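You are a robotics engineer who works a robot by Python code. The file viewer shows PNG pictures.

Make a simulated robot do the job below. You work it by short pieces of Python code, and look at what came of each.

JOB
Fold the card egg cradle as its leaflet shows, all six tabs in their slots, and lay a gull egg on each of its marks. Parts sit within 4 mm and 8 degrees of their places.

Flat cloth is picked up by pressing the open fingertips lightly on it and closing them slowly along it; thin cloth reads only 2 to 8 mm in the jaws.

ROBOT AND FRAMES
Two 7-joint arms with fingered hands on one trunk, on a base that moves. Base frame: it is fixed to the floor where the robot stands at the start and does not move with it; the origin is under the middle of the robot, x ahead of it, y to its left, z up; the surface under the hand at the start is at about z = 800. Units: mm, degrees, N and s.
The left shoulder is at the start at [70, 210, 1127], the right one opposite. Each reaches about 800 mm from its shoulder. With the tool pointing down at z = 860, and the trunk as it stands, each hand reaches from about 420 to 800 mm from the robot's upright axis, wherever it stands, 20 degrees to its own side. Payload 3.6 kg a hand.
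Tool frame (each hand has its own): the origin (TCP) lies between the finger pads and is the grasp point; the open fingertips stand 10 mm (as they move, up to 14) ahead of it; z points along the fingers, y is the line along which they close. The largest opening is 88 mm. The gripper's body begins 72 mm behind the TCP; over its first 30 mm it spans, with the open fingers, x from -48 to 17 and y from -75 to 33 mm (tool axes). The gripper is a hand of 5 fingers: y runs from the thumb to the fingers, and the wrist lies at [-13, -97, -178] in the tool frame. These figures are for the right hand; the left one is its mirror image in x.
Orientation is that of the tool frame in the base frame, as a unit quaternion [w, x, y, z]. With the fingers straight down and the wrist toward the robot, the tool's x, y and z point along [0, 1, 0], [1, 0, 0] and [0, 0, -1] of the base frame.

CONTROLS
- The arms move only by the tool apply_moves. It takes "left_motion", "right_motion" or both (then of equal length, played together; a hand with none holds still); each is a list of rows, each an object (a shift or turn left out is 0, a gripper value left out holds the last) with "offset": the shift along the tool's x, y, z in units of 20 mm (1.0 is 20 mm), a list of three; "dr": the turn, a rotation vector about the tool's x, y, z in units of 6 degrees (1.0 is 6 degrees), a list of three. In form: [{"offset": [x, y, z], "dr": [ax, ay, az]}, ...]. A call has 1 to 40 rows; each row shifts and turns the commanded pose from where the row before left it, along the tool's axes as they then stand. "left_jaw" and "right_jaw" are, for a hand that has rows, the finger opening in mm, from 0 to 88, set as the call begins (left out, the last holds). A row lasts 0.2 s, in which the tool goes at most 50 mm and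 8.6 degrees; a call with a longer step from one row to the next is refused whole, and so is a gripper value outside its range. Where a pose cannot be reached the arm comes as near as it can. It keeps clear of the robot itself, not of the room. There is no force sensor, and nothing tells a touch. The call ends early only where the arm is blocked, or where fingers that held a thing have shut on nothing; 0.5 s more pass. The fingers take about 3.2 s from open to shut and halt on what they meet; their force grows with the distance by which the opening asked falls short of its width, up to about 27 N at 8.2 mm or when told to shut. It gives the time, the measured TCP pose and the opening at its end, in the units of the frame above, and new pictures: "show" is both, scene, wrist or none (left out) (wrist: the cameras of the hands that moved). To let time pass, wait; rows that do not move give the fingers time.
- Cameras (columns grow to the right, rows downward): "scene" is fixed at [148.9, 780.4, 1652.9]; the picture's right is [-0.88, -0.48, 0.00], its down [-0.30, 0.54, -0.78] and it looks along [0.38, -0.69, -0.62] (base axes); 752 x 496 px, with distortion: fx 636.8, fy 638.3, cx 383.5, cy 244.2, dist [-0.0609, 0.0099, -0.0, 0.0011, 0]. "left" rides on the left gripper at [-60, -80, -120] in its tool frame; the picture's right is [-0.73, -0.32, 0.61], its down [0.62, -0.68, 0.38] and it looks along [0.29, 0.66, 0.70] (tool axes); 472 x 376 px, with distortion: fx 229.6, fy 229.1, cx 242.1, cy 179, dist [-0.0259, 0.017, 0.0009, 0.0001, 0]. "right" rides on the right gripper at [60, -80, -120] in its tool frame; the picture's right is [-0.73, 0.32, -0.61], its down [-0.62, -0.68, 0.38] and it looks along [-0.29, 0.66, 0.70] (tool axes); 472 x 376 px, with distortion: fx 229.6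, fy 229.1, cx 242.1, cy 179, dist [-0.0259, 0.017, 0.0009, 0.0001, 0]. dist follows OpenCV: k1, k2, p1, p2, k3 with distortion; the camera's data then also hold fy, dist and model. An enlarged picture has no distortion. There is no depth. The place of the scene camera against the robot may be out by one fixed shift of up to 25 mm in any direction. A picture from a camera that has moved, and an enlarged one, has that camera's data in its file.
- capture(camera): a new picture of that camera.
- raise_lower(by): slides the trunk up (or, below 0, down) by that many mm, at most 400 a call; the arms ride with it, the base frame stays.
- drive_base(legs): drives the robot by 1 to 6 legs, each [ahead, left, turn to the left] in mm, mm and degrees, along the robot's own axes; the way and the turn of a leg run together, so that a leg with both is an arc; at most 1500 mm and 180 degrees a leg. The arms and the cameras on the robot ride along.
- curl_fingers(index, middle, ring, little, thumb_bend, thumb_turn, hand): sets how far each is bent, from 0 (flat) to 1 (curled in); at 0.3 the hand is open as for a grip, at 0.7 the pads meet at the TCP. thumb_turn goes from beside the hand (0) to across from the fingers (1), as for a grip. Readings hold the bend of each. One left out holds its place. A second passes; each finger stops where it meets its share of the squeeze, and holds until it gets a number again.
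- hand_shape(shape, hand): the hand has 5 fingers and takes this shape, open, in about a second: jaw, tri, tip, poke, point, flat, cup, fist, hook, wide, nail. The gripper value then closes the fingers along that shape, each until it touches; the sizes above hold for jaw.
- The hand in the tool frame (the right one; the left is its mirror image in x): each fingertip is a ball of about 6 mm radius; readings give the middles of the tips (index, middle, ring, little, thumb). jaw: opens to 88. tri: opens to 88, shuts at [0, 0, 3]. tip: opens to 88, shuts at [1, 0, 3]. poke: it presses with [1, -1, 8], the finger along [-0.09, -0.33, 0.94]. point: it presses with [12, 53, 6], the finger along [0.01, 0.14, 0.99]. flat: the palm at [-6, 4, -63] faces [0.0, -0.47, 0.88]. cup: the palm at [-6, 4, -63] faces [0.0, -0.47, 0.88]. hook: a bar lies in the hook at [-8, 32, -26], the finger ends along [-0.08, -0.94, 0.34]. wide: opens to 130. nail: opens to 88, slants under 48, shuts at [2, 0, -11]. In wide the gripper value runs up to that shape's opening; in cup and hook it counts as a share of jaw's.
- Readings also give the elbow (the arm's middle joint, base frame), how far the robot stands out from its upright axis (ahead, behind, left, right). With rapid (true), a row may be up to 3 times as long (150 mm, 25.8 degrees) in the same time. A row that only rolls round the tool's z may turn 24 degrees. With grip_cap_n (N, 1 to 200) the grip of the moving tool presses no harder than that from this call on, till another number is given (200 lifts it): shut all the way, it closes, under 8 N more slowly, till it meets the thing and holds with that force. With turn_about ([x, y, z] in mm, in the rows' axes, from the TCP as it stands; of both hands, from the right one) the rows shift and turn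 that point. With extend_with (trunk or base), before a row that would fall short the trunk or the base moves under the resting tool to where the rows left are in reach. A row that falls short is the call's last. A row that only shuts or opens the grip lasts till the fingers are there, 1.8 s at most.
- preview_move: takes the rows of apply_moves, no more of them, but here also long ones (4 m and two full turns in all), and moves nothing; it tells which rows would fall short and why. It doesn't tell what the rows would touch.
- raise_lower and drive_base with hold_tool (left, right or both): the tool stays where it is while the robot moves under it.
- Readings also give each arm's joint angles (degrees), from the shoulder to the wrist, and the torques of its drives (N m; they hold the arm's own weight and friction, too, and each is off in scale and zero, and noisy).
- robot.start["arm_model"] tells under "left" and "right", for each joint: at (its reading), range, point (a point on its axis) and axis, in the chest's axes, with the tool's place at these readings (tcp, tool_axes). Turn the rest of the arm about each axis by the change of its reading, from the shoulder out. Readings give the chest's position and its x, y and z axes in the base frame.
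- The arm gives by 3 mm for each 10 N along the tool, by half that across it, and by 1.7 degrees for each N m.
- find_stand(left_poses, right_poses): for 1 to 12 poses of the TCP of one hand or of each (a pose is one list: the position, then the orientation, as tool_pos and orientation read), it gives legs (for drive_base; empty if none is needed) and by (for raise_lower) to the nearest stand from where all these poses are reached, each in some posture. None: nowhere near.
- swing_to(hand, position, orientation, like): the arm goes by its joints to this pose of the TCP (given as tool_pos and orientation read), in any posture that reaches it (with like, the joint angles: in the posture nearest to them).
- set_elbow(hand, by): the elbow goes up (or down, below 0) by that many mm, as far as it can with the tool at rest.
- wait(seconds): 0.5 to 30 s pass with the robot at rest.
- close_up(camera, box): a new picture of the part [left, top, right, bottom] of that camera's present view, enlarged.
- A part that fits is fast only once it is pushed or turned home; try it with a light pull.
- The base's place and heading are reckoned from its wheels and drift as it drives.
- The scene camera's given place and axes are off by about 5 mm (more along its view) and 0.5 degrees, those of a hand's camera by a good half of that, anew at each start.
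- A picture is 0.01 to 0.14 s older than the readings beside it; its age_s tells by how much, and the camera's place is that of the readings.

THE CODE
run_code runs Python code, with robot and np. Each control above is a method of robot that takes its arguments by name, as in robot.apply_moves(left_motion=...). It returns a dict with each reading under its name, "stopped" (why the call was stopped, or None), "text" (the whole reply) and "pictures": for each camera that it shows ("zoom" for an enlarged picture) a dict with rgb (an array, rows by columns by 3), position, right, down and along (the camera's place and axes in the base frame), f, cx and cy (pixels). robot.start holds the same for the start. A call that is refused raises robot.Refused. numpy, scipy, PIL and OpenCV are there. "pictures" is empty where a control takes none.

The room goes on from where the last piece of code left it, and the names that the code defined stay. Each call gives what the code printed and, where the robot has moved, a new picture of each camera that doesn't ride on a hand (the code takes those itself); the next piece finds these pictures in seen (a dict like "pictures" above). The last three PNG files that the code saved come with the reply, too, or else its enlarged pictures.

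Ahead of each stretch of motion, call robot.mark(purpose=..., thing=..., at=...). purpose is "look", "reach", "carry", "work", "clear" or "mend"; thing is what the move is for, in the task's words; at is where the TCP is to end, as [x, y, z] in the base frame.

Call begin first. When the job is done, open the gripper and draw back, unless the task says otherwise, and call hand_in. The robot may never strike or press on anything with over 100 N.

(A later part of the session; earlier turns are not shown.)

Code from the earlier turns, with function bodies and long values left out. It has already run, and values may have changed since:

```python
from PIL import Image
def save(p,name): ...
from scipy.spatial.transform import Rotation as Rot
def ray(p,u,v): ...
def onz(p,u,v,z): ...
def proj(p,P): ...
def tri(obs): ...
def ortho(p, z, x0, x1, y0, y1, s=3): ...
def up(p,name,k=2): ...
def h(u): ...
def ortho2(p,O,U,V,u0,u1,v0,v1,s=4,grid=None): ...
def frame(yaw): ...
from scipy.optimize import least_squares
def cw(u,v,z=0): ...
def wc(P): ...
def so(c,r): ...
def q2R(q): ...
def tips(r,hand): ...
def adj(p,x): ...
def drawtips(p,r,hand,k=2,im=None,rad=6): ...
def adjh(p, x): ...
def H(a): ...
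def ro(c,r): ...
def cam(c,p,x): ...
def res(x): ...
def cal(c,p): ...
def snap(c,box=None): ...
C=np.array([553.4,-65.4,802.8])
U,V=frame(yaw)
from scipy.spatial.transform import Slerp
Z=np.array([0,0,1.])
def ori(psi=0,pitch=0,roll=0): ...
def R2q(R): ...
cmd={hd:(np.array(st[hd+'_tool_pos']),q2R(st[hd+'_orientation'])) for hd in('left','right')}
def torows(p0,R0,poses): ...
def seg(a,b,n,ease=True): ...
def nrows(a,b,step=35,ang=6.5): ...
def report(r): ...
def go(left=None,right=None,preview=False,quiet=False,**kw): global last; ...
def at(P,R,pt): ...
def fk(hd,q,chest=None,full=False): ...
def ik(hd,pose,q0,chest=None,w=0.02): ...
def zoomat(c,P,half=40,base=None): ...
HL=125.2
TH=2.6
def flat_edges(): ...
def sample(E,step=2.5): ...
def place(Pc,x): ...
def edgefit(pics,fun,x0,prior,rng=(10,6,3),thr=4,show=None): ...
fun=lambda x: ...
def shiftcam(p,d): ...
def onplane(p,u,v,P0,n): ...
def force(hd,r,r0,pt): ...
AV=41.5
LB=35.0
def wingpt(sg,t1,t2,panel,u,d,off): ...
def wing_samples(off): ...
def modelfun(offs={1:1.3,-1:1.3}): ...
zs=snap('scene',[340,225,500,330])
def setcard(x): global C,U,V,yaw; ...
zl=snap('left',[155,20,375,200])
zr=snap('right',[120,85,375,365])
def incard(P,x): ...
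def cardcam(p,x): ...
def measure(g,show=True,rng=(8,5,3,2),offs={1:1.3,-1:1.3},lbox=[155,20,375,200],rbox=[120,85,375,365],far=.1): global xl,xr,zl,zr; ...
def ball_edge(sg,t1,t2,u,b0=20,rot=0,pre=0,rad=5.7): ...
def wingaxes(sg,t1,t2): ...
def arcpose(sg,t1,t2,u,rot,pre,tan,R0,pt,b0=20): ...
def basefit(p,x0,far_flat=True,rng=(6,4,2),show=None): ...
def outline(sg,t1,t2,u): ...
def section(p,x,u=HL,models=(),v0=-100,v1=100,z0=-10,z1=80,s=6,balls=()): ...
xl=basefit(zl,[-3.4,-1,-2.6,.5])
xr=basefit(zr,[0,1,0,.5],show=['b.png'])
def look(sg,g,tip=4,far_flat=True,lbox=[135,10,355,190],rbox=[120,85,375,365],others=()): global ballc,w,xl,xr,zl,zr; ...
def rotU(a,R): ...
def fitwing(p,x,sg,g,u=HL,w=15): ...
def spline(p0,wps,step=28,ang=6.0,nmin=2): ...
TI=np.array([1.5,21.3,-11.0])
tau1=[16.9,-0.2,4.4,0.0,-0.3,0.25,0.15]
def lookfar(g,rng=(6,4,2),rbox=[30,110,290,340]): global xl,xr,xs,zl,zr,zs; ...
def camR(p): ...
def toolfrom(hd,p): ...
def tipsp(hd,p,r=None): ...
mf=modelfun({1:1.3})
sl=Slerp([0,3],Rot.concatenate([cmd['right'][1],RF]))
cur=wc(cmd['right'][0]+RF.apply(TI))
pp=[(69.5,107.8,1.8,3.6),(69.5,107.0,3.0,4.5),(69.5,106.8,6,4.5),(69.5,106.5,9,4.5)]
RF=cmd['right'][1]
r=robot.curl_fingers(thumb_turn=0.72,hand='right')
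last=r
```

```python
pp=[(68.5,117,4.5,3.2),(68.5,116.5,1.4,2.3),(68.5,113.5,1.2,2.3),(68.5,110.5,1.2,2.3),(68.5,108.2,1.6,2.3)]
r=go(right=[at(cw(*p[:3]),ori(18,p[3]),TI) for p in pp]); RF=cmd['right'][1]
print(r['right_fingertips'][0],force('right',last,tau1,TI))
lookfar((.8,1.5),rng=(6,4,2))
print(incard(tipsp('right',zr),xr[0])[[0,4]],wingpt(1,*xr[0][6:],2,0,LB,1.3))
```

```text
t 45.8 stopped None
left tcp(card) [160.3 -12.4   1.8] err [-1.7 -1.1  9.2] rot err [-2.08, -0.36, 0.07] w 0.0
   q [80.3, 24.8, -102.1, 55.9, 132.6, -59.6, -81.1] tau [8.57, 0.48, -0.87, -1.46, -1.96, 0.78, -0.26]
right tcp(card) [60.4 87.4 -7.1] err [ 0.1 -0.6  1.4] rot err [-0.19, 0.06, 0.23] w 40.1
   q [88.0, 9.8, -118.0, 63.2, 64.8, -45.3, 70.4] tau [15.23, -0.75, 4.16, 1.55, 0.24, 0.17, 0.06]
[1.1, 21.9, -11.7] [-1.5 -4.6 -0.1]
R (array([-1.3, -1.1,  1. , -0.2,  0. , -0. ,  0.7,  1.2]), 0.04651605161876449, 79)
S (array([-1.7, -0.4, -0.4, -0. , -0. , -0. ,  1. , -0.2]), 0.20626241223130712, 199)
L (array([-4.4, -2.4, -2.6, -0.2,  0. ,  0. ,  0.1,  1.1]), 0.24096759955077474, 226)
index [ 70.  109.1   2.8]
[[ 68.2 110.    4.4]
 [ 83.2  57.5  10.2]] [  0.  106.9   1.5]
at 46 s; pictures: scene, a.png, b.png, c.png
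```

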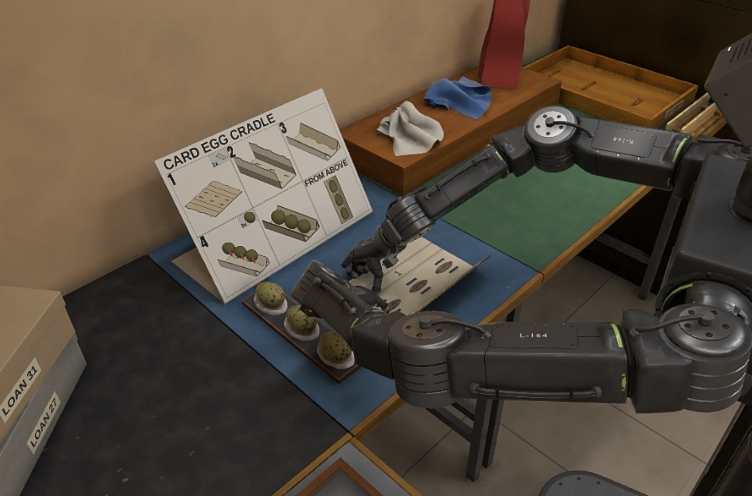

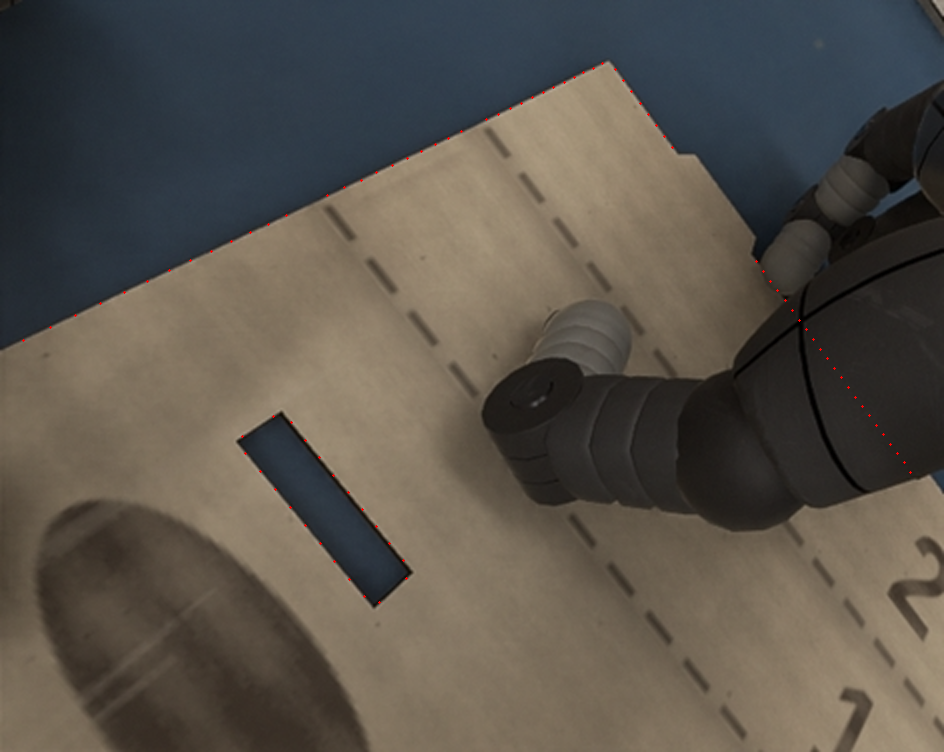

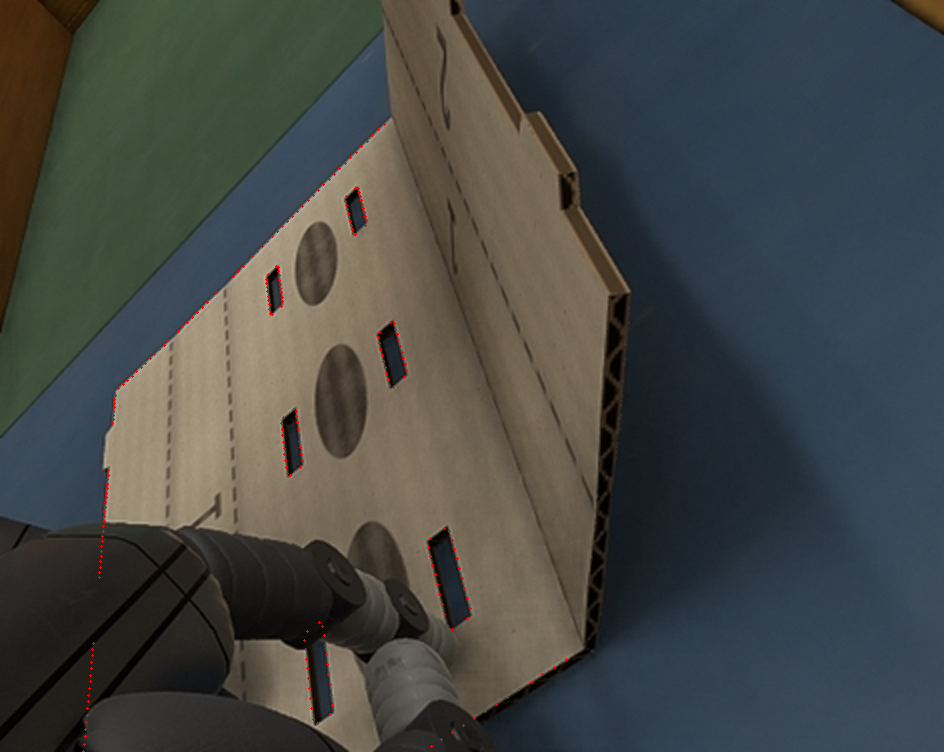

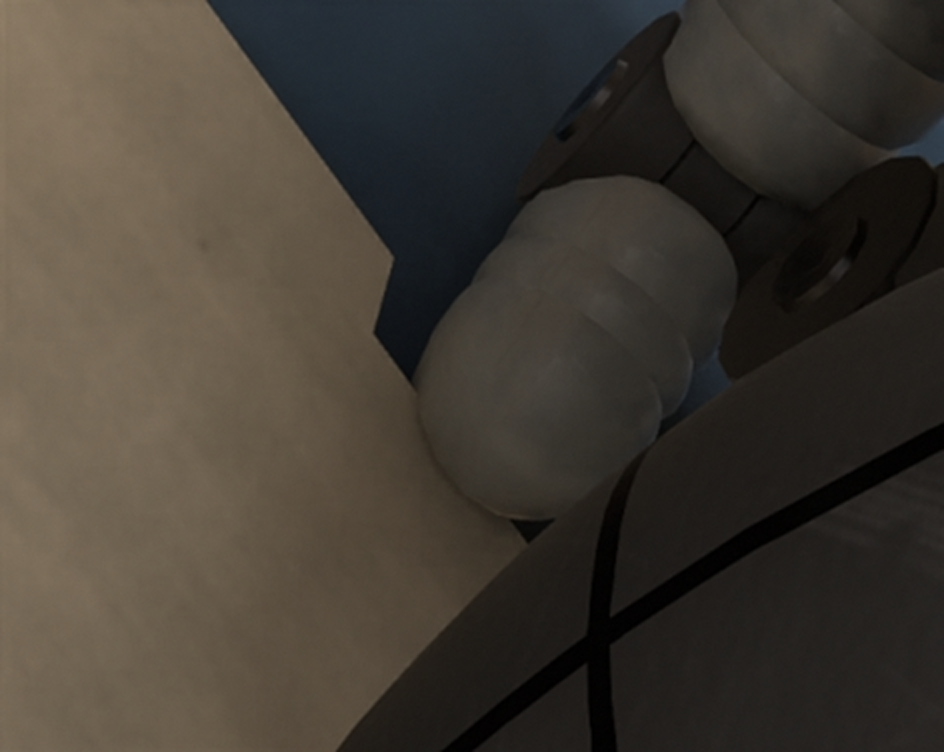

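```python
robot.mark(purpose='work',thing='far side of the card: fold it up along crease 1',at=cw(50,-15,45).tolist())
pp=[(107.6,4),(107.2,8.4),(106.6,12.6),(105.6,16.9),(104.1,21.9),(101.9,27.4),(99.2,32.7),(96,37.7)]
r=go(right=[at(cw(68.5,*p),RF,TI) for p in pp])
print(r['right_fingertips'][0],force('right',last,tau1,TI))
zr=snap('right',[30,110,290,340]); mf=modelfun({1:1.3})
xr=edgefit([zr],mf,[-1,-2,0.5,-0.7,0,0,26,8],[3,3,2,2,.1,.1,20,20],rng=(16,10,6,4,2),show=['a.png']);print('R',xr)
print(incard(tipsp('right',zr),xr[0])[[0,4]],wingpt(1,*xr[0][6:],2,0,LB,1.3))
up(snap('left',[115,10,335,190]),'b.png');up(zoomat('right',tips(last,'right')[0],32),'c.png')
```

```text
t 47.9 stopped None
left tcp(card) [160.4 -12.5   1.8] err [-1.6 -1.1  9.2] rot err [-2.08, -0.36, 0.07] w 0.0
   q [80.4, 24.8, -102.1, 55.9, 132.6, -59.5, -81.1] tau [8.56, 0.12, -0.89, -1.25, -1.98, 0.72, -0.25]
right tcp(card) [57.4 73.7 28.2] err [-2.9 -2.1  0.6] rot err [-0.19, 0.06, 0.15] w 39.0
   q [92.3, 12.8, -116.4, 71.2, 64.7, -49.6, 72.5] tau [17.59, 0.4, 5.57, -0.2, -0.22, 0.15, 0.09]
[1.0, 21.1, -10.7] [-1.  -0.8  2.3]
R (array([-0.2, -1.1,  0.5, -0.4,  0. , -0. ,  2. ,  6.6]), 0.15394931610598728, 96)
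[[66.9 96.1 38. ]
 [82.1 44.3 45. ]] [  0.  106.4   6.3]
at 48 s; pictures: scene, a.png, b.png, c.png
```

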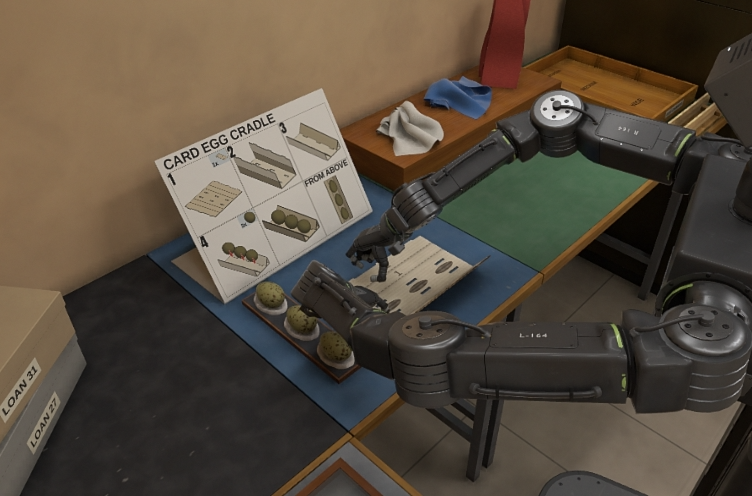

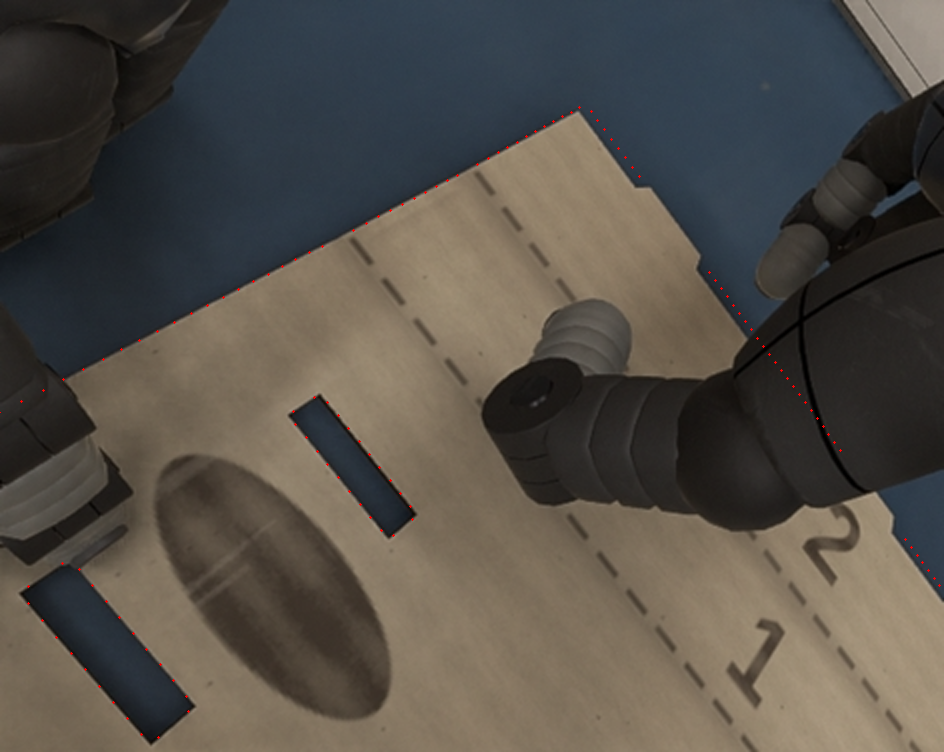

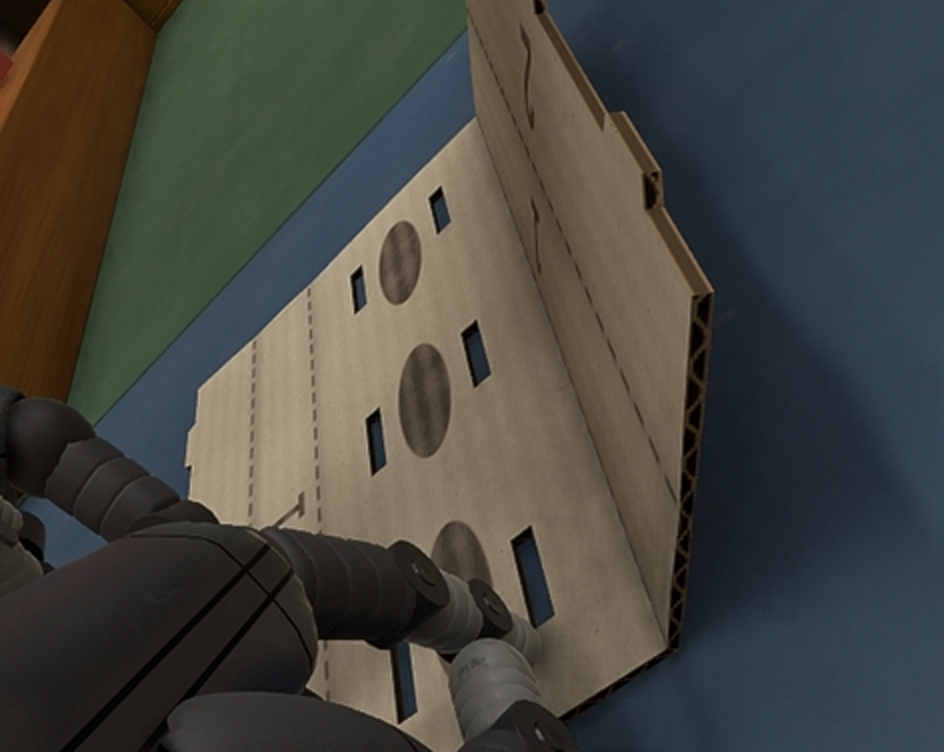

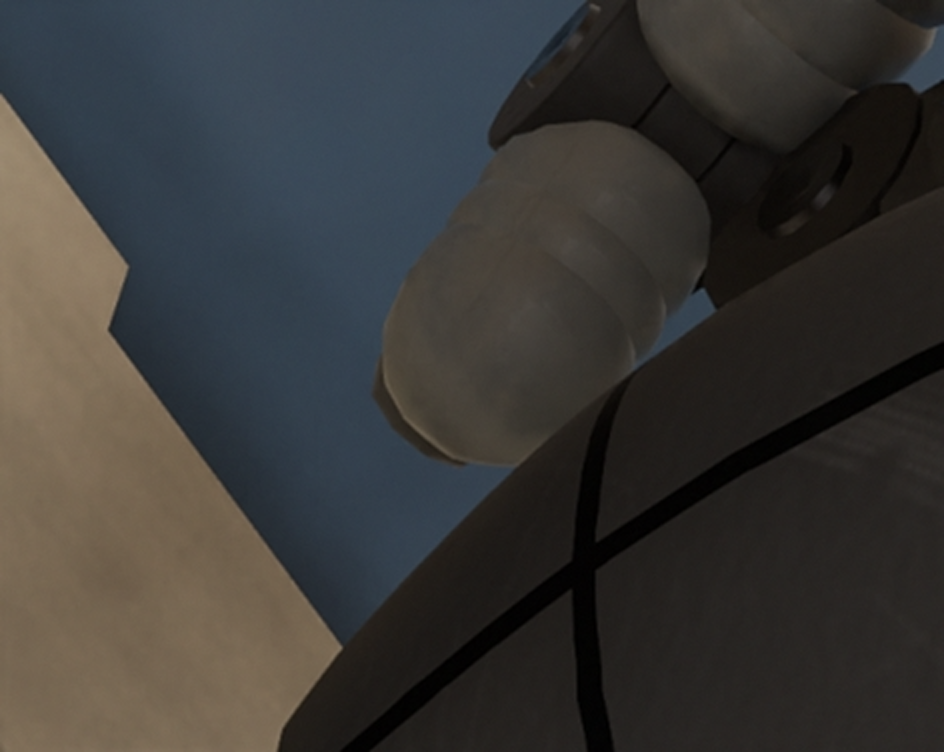

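```python
lookfar((1,1.5),rng=(8,6,4,2))
print(incard(tipsp('right',zr),xr[0])[[0,4]],wingpt(1,*xr[0][6:],2,0,LB,1.3))
print(incard(tipsp('left',zl),xl[0]), last['left_fingertips'])
print(fitwing(zl,xl[0],-1,(54,2)))
```

```text
R (array([-0.2, -0.8,  0.4, -0.2, -0. , -0. ,  0.6,  2.2]), 0.041660963409869675, 120)
S (array([-1.7, -0.4, -0.4, -0.1, -0. , -0. ,  1.6, -0.2]), 0.1961374434406864, 214)
L (array([-4.4, -2.3, -2.6, -0.2,  0. ,  0. ,  0.8,  0.8]), 0.23466636001986765, 220)
index [65.5 94.5 37.7]
[[66.6 96.  38.1]
 [81.9 44.3 45.1]] [  0.  106.9   2.1]
[[107.  -14.7   4.2]
 [170.1  -4.2  50.4]
 [174.3   8.7  55.6]
 [176.7  18.6  58.7]
 [133.5 -21.4  25.5]] [[-12.5, 52.8, 0.4], [8.1, -6.0, -47.9], [21.5, -7.8, -53.3], [31.7, -8.4, -56.4], [-14.8, 26.3, -21.8]]
(52.25, 3.5)
at 48 s; pictures: a.png, b.png, c.png
```

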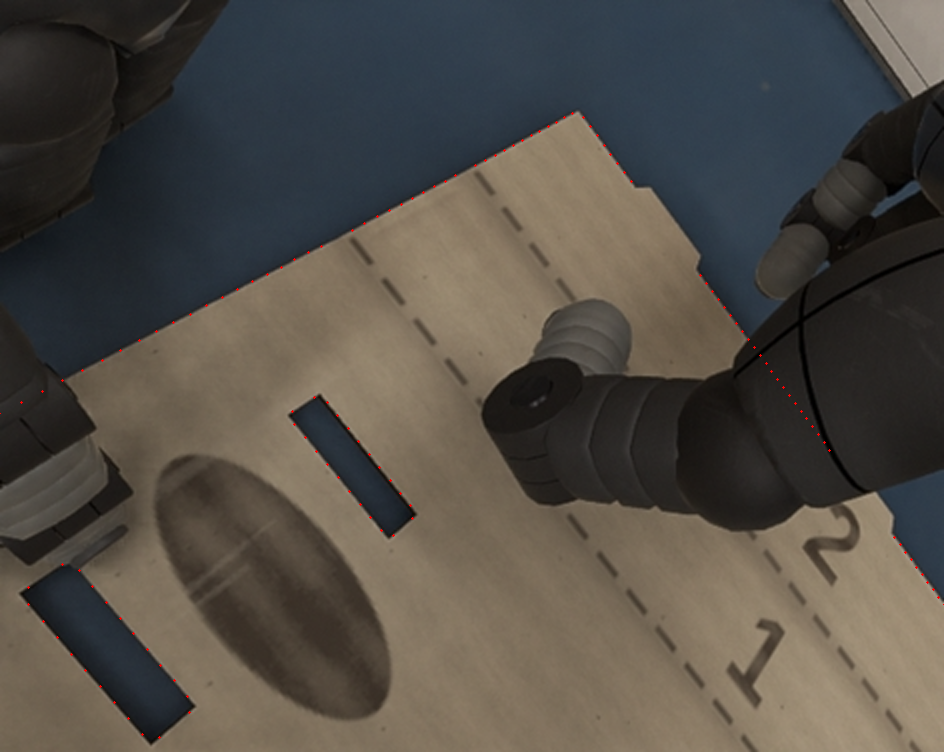

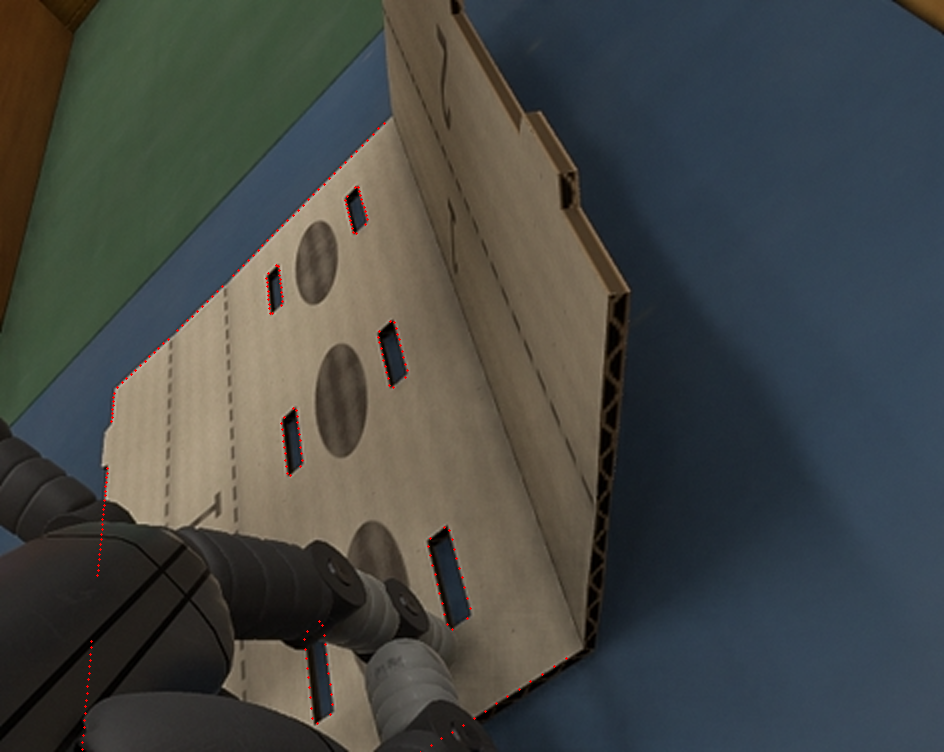

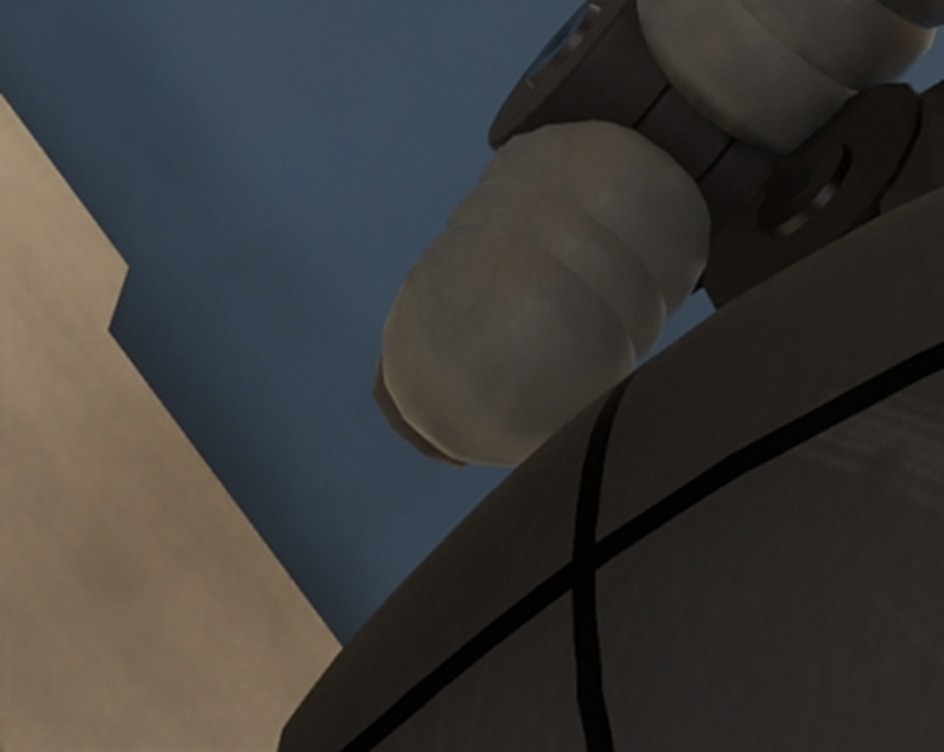

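```python
cl=cardcam(zl,xl[0]);cr=cardcam(zr,xr[0])
print(onplane(cl,*H((441,640)),np.array([0,0,5.5]),Z), onplane(cr,*H((45,535)),np.array([0,0,5.5]),Z))
LC=np.array([-10.7,53.2,0.2])
print('left cmd ball',wc(cmd['left'][0]+cmd['left'][1].apply(LC)), 'read',wc(tips(last,'left')[0]))
offL=-3.5*U-1.5*V-1.5*Z
def lpose(u,v,z,R=None): return at(cw(u,v,z)+offL,R or cmd['left'][1],LC)
wl=[lpose(112,-13,12),lpose(113,-35,48),lpose(113,-63,50)]
TH_=np.array([5,20,-9.])
RH=ori(10,15)
wr=[at(cw(54,128,30),RH,TH_)]
pl_=spline(cmd['left'],wl,step=16); pr_=seg(cmd['right'],wr[0],len(pl_))
print(len(pl_),np.array([wc(p+R.apply(LC)-offL) for p,R in pl_]))
go(pl_,pr_,preview=True);
go(right=seg(cmd['right'],at(cw(54,128,3),RH,TH_),5),preview=True);
```

```text
[108.9 -17.2   5.5] [106.3 -16.3   5.5]
left cmd ball [107.7 -13.   -7.6] read [106.3 -16.    3.4]
7 [[111.6 -11.9   2.9]
 [112.2 -13.6  15.1]
 [112.6 -19.4  31.2]
 [112.9 -29.2  44.9]
 [113.1 -40.3  48.8]
 [113.1 -52.9  49.8]
 [113.  -63.   50. ]]
every row is in reach
left fingertips at the last pose, as now bent (base frame): [[519.0, 57.0, 852.0], [544.0, 113.0, 900.0], [557.0, 114.0, 905.0], [567.0, 113.0, 908.0], [518.0, 84.0, 874.0]]
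right fingertips at the last pose, as now bent (base frame): [[692.0, -52.0, 835.0], [676.0, -59.0, 870.0], [673.0, -72.0, 876.0], [673.0, -82.0, 882.0], [654.0, -17.0, 852.0]]
every row is in reach
right fingertips at the last pose, as now bent (base frame): [[692.0, -52.0, 808.0], [676.0, -60.0, 843.0], [673.0, -72.0, 849.0], [673.0, -82.0, 855.0], [654.0, -18.0, 825.0]]
at 48 s; pictures: scene
```

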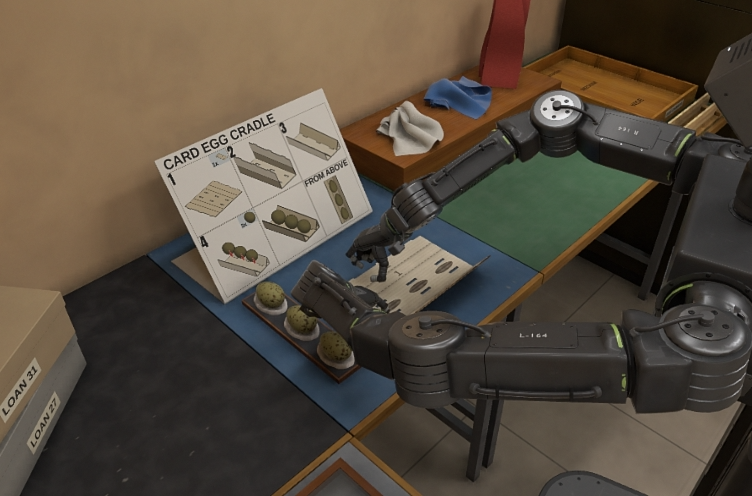

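```python
offL=-2.5*U-0.7*V-2*Z
wl=[lpose(110.3,-12.5,12),lpose(112,-35,48),lpose(113,-63,50)]
pl_=spline(cmd['left'],wl,step=16); pr_=seg(cmd['right'],wr[0],len(pl_))
robot.mark(purpose='mend',thing='card: rock it by the near side to get the fingers under the far side',at=pl_[-1][0].tolist())
r=go(pl_,pr_)
r=robot.hand_shape(shape='hook',hand='right'); last=r; print(r['right_fingertips'],r['right_bend'],r['right_gripper_width'])
pl=snap('left');pr=snap('right')
Image.fromarray(drawtips(pl,r,'left')).save('a.png');Image.fromarray(drawtips(pr,r,'right')).save('b.png')
zb=zoomat('scene',np.array(last['right_tool_pos'])+20*Z,55); im=np.clip(255*(zb['rgb']/255.)**0.6,0,255).astype(np.uint8); Image.fromarray(im).save('c.png')
print(wc(tips(r,'right')))
```

```text
t 50.9 stopped None
left tcp(card) [163.9 -62.1  48.8] err [-0.9 -0.   0.6] rot err [-0.11, 0.01, -0.16] w 0.0
   q [89.7, 37.1, -107.5, 80.8, 128.7, -53.3, -68.8] tau [14.89, -0.65, 5.82, -0.48, 0.38, 0.18, -0.06]
right tcp(card) [ 44.  107.6  27.6] err [-1.3  0.   1.1] rot err [0.05, -0.04, 0.23] w 39.0
   q [87.1, 5.4, -109.2, 44.6, 84.6, -59.0, 50.2] tau [17.56, -0.73, 3.97, -0.38, -0.08, 0.29, 0.05]
[[6.6, 29.3, -12.7], [-8.9, 33.7, -5.7], [-23.3, 26.7, -12.4], [-39.1, 21.0, -23.4], [42.0, 41.5, -37.8]] [0.57, 0.48, 0.56, 0.63, 0.75, 0.13] 40.2
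[[ 56.  137.8  32. ]
 [ 41.1 142.8  24.2]
 [ 26.1 140.3  32.5]
 [ 10.1 140.4  44.6]
 [ 94.  149.8  53.1]]
at 53 s; pictures: scene, a.png, b.png, c.png
```

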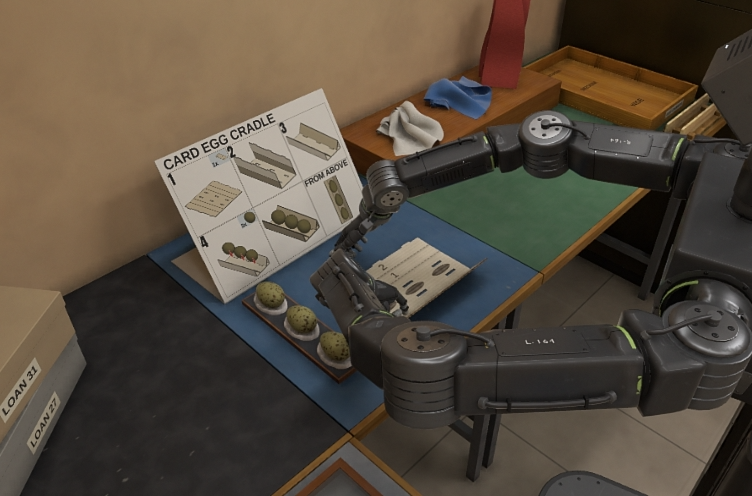

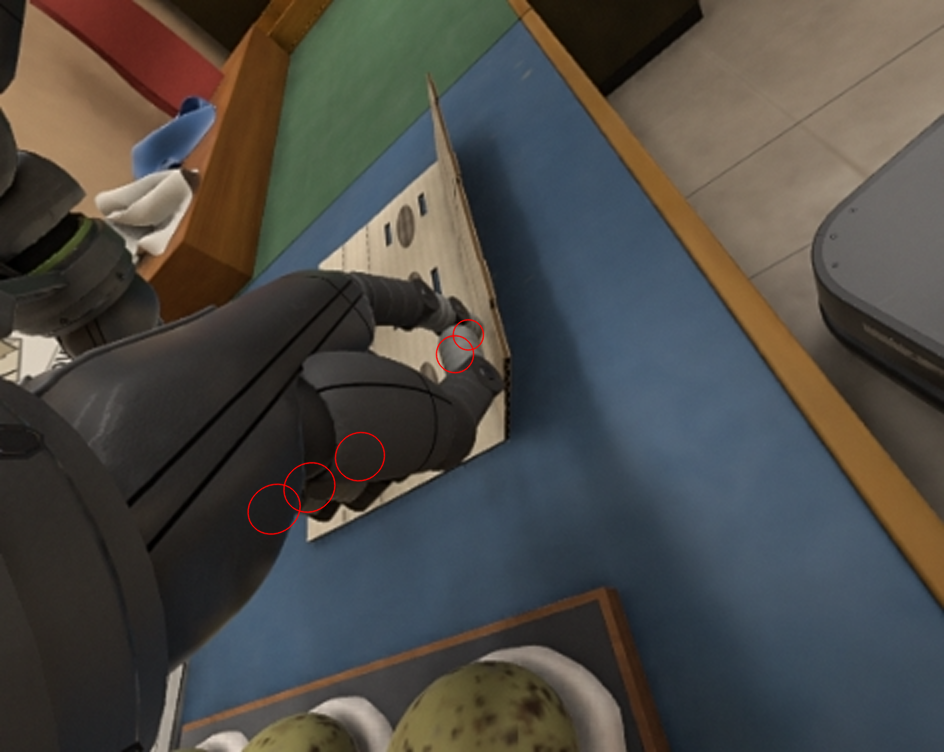

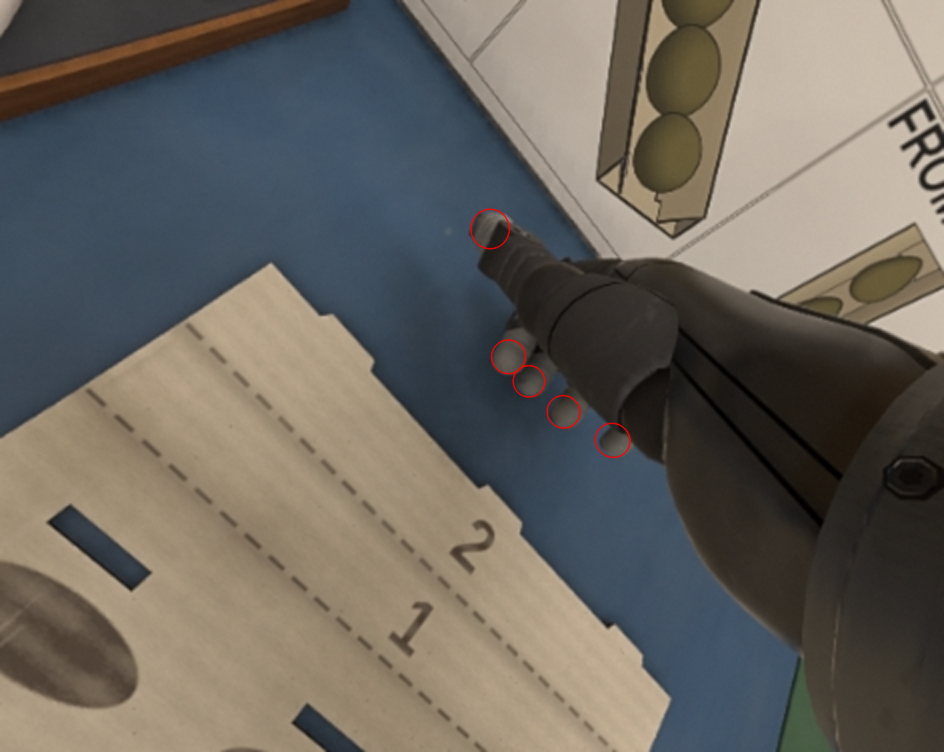

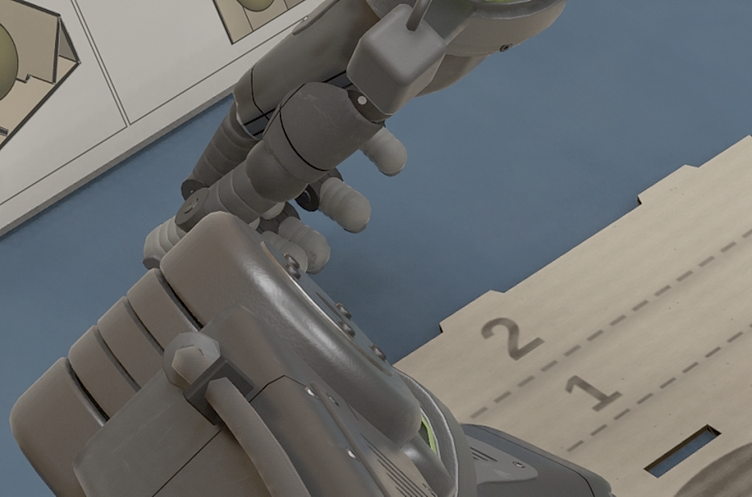

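```python
TH_=np.array(last['right_fingertips'][0])
RH=Rot.from_rotvec(V*np.radians(20))*ori(8,12)
Ph=at(cw(62,122,21),RH,TH_)
print(wc(Ph[0]+RH.apply(np.array(last['right_fingertips']))), wc(Ph[0]+RH.apply([60,-80,-120])))
pl_=[lpose(113,v,z) for v,z in((-64.5,47.5),(-66.5,44.8),(-69,42.5),(-71.7,40.2),(-74.3,38),(-76.5,36))]
pr_=seg(cmd['right'],Ph,6)
r=go(pl_,pr_,preview=True)
if 'every row' in r['text']:
    r=go(pl_,pr_)
    pl=snap('left');pr=snap('right')
    Image.fromarray(drawtips(pl,r,'left')).save('a.png');Image.fromarray(drawtips(pr,r,'right')).save('b.png')
    zs=snap('scene',[330,200,500,325]); im=np.clip(255*(zs['rgb']/255.)**0.6,0,255).astype(np.uint8); Image.fromarray(im).save('c.png')
```

```text
[[ 62.  122.   21. ]
 [ 50.6 127.    8.6]
 [ 33.8 123.6  11. ]
 [ 14.5 122.5  16.7]
 [ 89.7 134.1  54.5]] [ 57.   30.8 155. ]
every row is in reach
left fingertips at the last pose, as now bent (base frame): [[507.0, 61.0, 837.0], [532.0, 118.0, 885.0], [545.0, 119.0, 890.0], [555.0, 118.0, 893.0], [506.0, 88.0, 859.0]]
right fingertips at the last pose, as now bent (base frame): [[687.0, -38.0, 825.0], [689.0, -51.0, 812.0], [682.0, -67.0, 815.0], [675.0, -86.0, 821.0], [706.0, -16.0, 857.0]]
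t 55.5 stopped None
left tcp(card) [163.8 -75.   35.1] err [-1.   0.6  0.9] rot err [-0.11, 0.01, -0.16] w 0.0
   q [88.5, 39.0, -108.1, 84.0, 127.0, -51.0, -68.2] tau [14.48, -0.17, 5.78, -0.03, 0.34, 0.17, -0.06]
right tcp(card) [53.1 90.8 10.7] err [-0.9 -1.1 -0.6] rot err [-0.08, 0.15, 0.01] w 40.0
   q [85.0, 19.1, -109.0, 65.4, 76.4, -38.4, 68.7] tau [17.2, 0.11, 5.58, 0.05, -0.11, 0.35, 0.06]
at 55 s; pictures: scene, a.png, b.png, c.png
```

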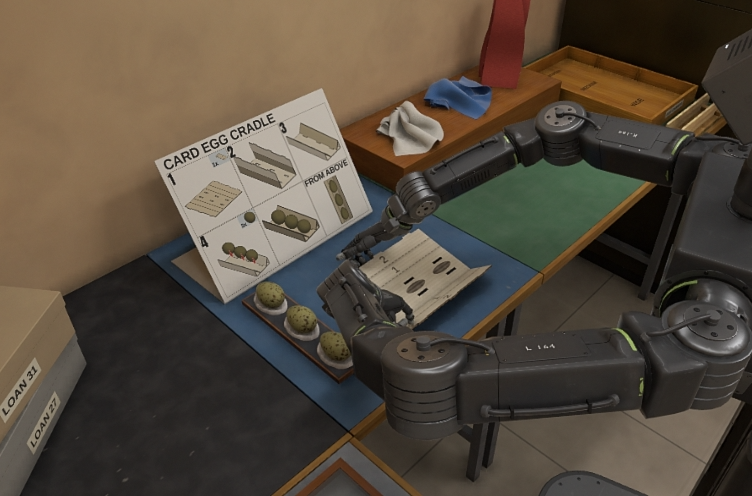

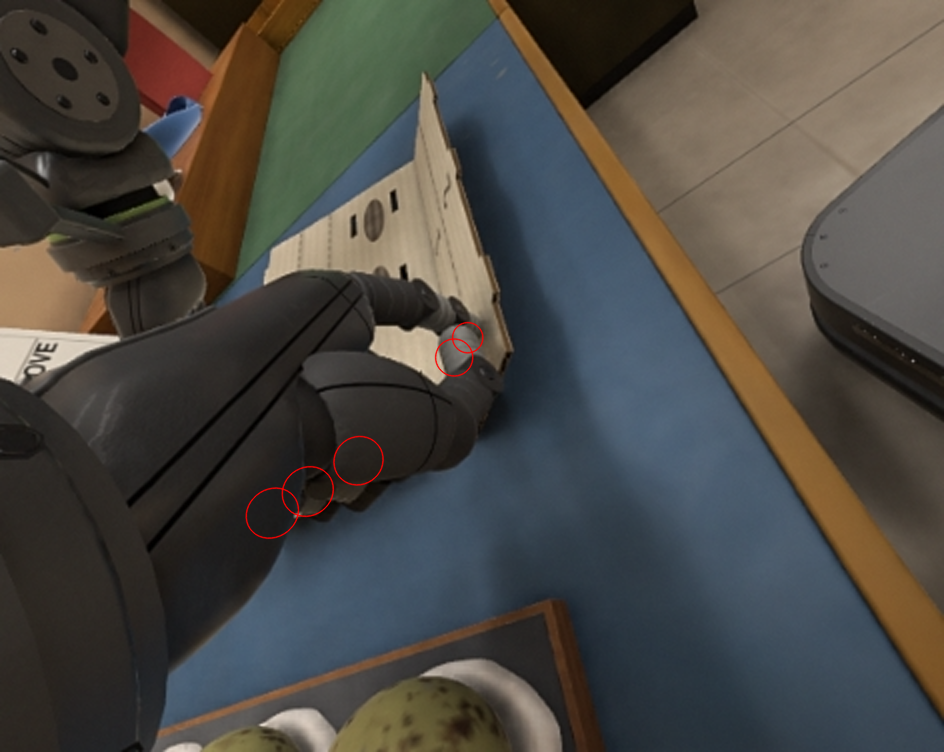

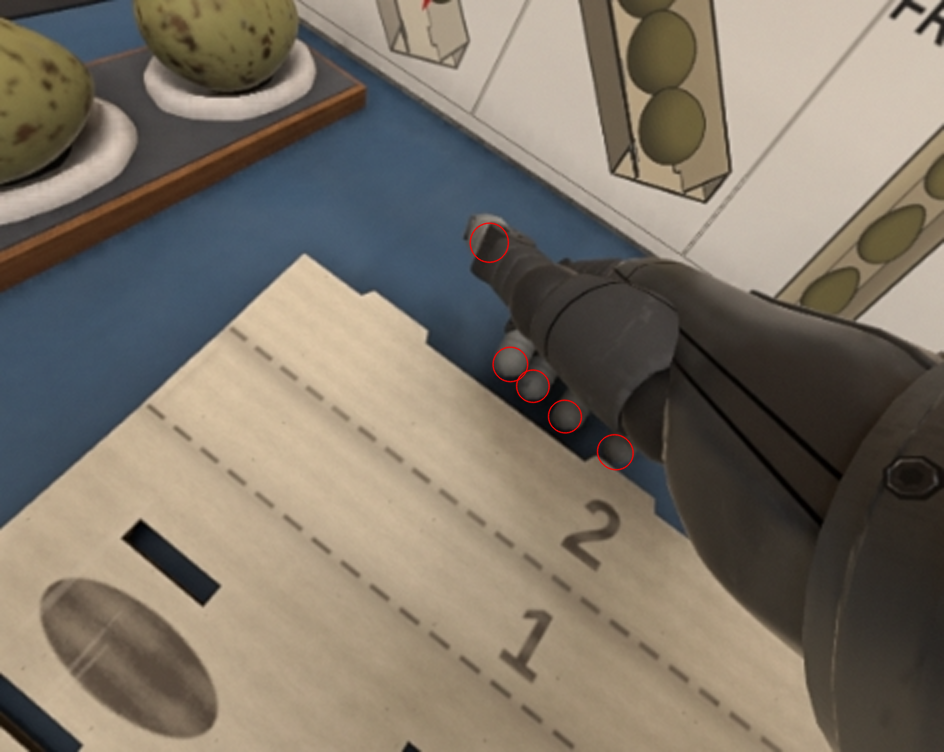

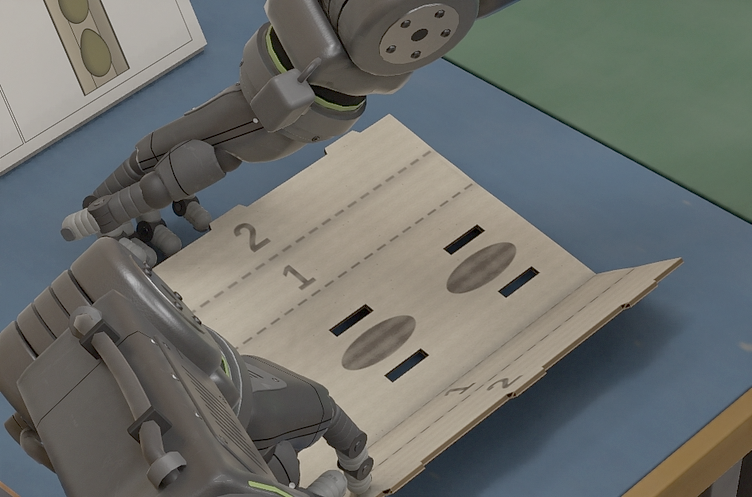

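```python
def tiltp(P,a):
    P=np.array(P,float)-[0,-AV,-TH]; return Rot.from_rotvec([np.radians(a),0,0]).apply(P)+[0,-AV,-TH]
ob=[(pr,H((305,253)),(HL,107,1.5)),(pr,H((139,519)),(102,22.1,0)),(pr,H((121,538)),(102,16.1,0)),(pr,H((220,585)),(74,22.1,0)),(pr,H((203,606)),(74,16.1,0)),(pr,H((587,461)),(13.4,107,1.5)),
(zs,(388,114),(-HL,107,1.5)),(zs,(594,273),(-HL,-40.5,0)),(zs,(379,343),(0,0,0)),(zs,(482,267),(-80,0,0))]
def f(x): return np.concatenate([(proj(p,place(tiltp([P],x[3]),[x[0],x[1],0,x[2]]))[0]-uv)/p['f']*np.linalg.norm(p['position']-C) for p,uv,P in ob])
s=least_squares(f,[0,0,0,10]);print(s.x,s.fun, wc(place(tiltp([(62,107,-1),(62,90,-1.6)],s.x[3]),[*s.x[:2],0,s.x[2]])))
print(last['right_fingertips'],wc(tipsp('right',pr)))
```

```text
[10.3 -2.1  0.  11.1] [-0.2 -0.5  0.5 -0.3 -0.2  0.1  0.7  0.4  0.1  0.7 -0.8 -0.3  0.3 -0.5
  0.2  0.3 -0.3  0.1 -0.5  0.8] [[ 72.3 101.8  27.5]
 [ 72.3  85.2  23.7]]
[[6.7, 26.8, -14.2], [-8.1, 31.2, -8.9], [-23.3, 26.7, -12.4], [-39.0, 17.7, -24.5], [40.5, 40.7, -35.1]] [[ 61.  119.   22.9]
 [ 49.8 124.3  12.3]
 [ 33.7 122.8  11. ]
 [ 13.5 118.8  18.2]
 [ 88.8 132.   51.8]]
at 55 s; pictures: none, as the robot has not moved
```

```python
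setcard([10.3,-1.8,0,0])
TH_=np.array([6.7,26.8,-14.2])
lc=wc(cmd['left'][0]+cmd['left'][1].apply(LC)-offL);print(lc, wc(cmd['right'][0]+RH.apply(TH_)))
pl_=[lpose(*(lc+np.array([0,-4.2,-4.8])*f)) for f in(0.35,0.7,1,1,1,1)]
pr_=[at(cw(*p),RH,TH_) for p in((53,121,21.5),(56,120,20.5),(60,115,20),(63,104,20),(64,94,20),(64,89,20))]
r=go(pl_,pr_)
pl=snap('left');pr=snap('right')
Image.fromarray(drawtips(pl,r,'left')).save('a.png');Image.fromarray(drawtips(pr,r,'right')).save('b.png')
zs=snap('scene',[330,200,500,325]); im=np.clip(255*(zs['rgb']/255.)**0.6,0,255).astype(np.uint8); Image.fromarray(im).save('c.png')
print(last['right_fingertips'],wc(tipsp('right',pr)))
```

```text
[102.7 -74.7  36. ] [ 50.8 121.7  22.8]
t 57.1 stopped None
left tcp(card) [154.5 -77.6  29.8] err [0.  0.4 0.4] rot err [-0.11, 0.01, -0.16] w 0.0
   q [88.3, 39.5, -108.2, 85.0, 126.5, -50.5, -67.9] tau [14.06, -0.66, 5.75, -0.27, 0.34, 0.18, -0.05]
right tcp(card) [57.7 61.6  8.8] err [0.9 0.6 0.3] rot err [-0.08, 0.17, 0.09] w 40.0
   q [87.1, 19.3, -112.1, 73.6, 69.4, -38.9, 80.7] tau [16.75, 0.18, 5.51, 0.71, -0.13, 0.28, 0.06]
[[6.7, 26.8, -14.2], [-8.1, 31.2, -8.9], [-23.3, 26.7, -12.4], [-39.0, 17.7, -24.5], [40.5, 40.7, -35.1]] [[ 62.9  90.9  20.2]
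 [ 51.7  96.2   9.6]
 [ 35.6  94.6   8.3]
 [ 15.4  90.6  15.5]
 [ 90.6 104.   49.1]]
at 57 s; pictures: scene, a.png, b.png, c.png
```

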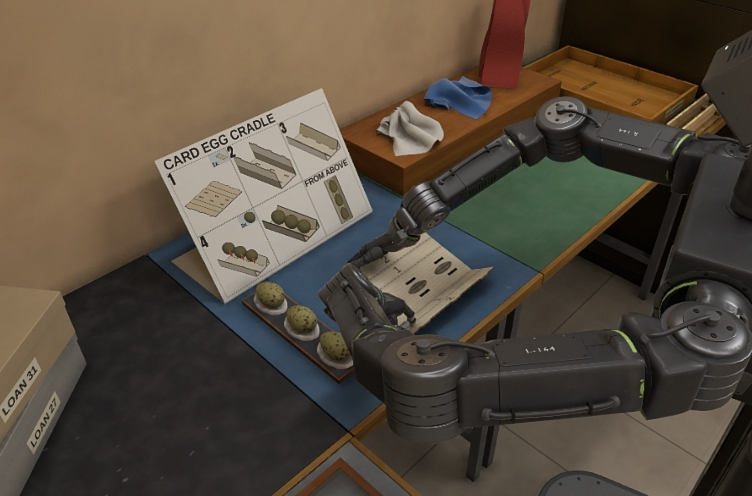

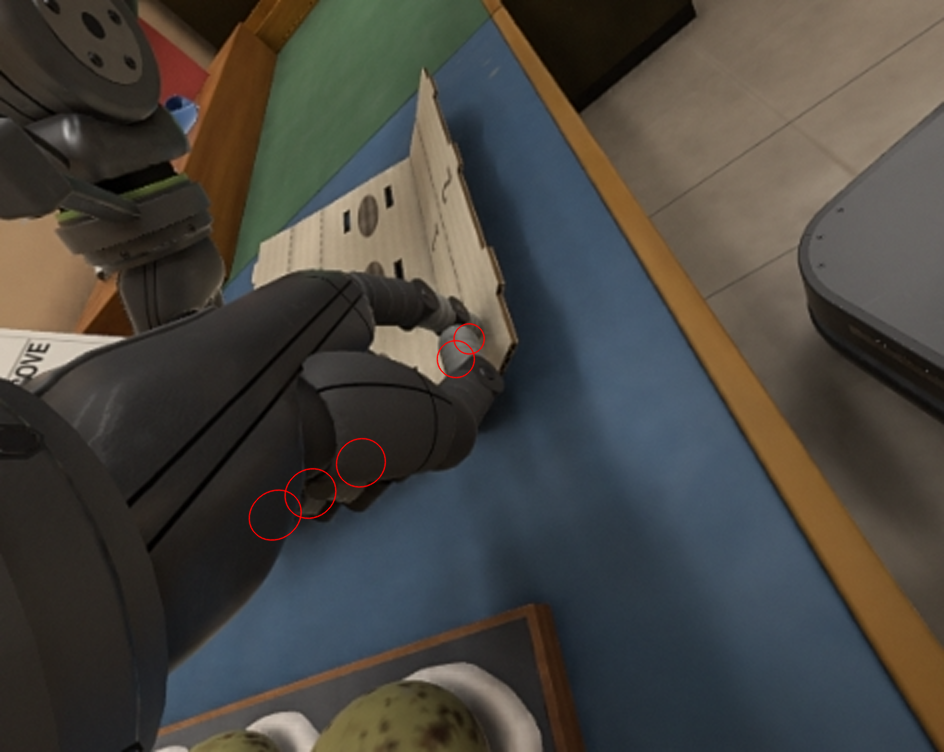

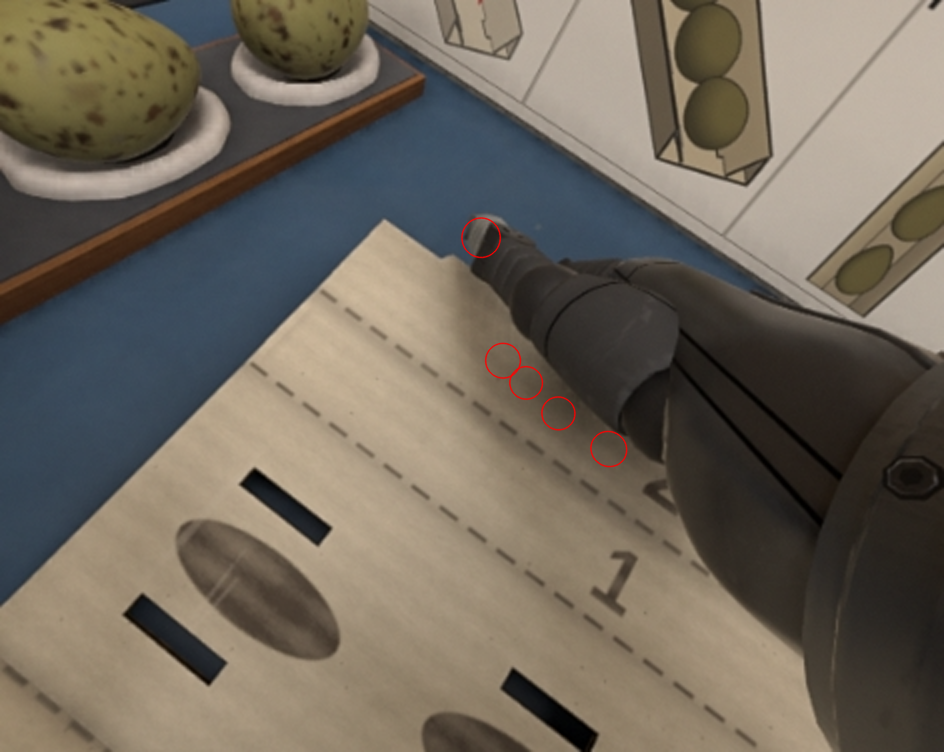

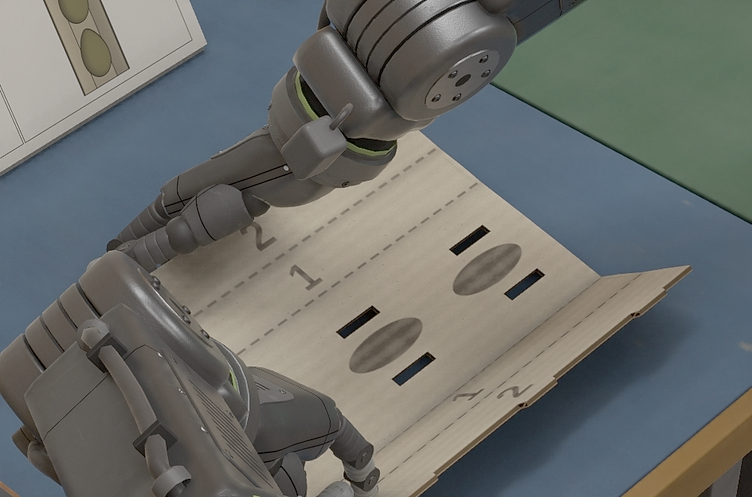

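```python
ob=[(pr,H((385,219)),(HL,107,1.5)),(pr,H((256,467)),(102,22.1,0)),(pr,H((239,485)),(102,16.1,0)),(pr,H((333,527)),(74,22.1,0)),(pr,H((319,546)),(74,16.1,0)),(pr,H((122,615)),(102,-22.1,0)),(pr,H((211,686)),(74,-22.1,0)),
(zs,(601,276),(-HL,-40.5,0)),(zs,(386,345),(0,0,0)),(zs,(487,269),(-80,0,0))]
s=least_squares(f,[0,0,0,15]);print(s.x,s.fun, wc(place(tiltp([(62,107,-1),(62,90,-1.6)],s.x[3]),[*s.x[:2],0,s.x[2]])))
```

```text
[-0.8 -3.5  0.1 12.9] [ 0.7  0.3 -0.2 -0.2  0.1 -0.3  0.3  0.5 -0.2  0.6  0.1 -0.4 -0.8  0.3
 -0.5 -0.3 -0.6 -0.5  0.  -0.1] [[61.5 99.3 32.1]
 [61.4 82.8 27.7]]
at 57 s; pictures: none, as the robot has not moved
```

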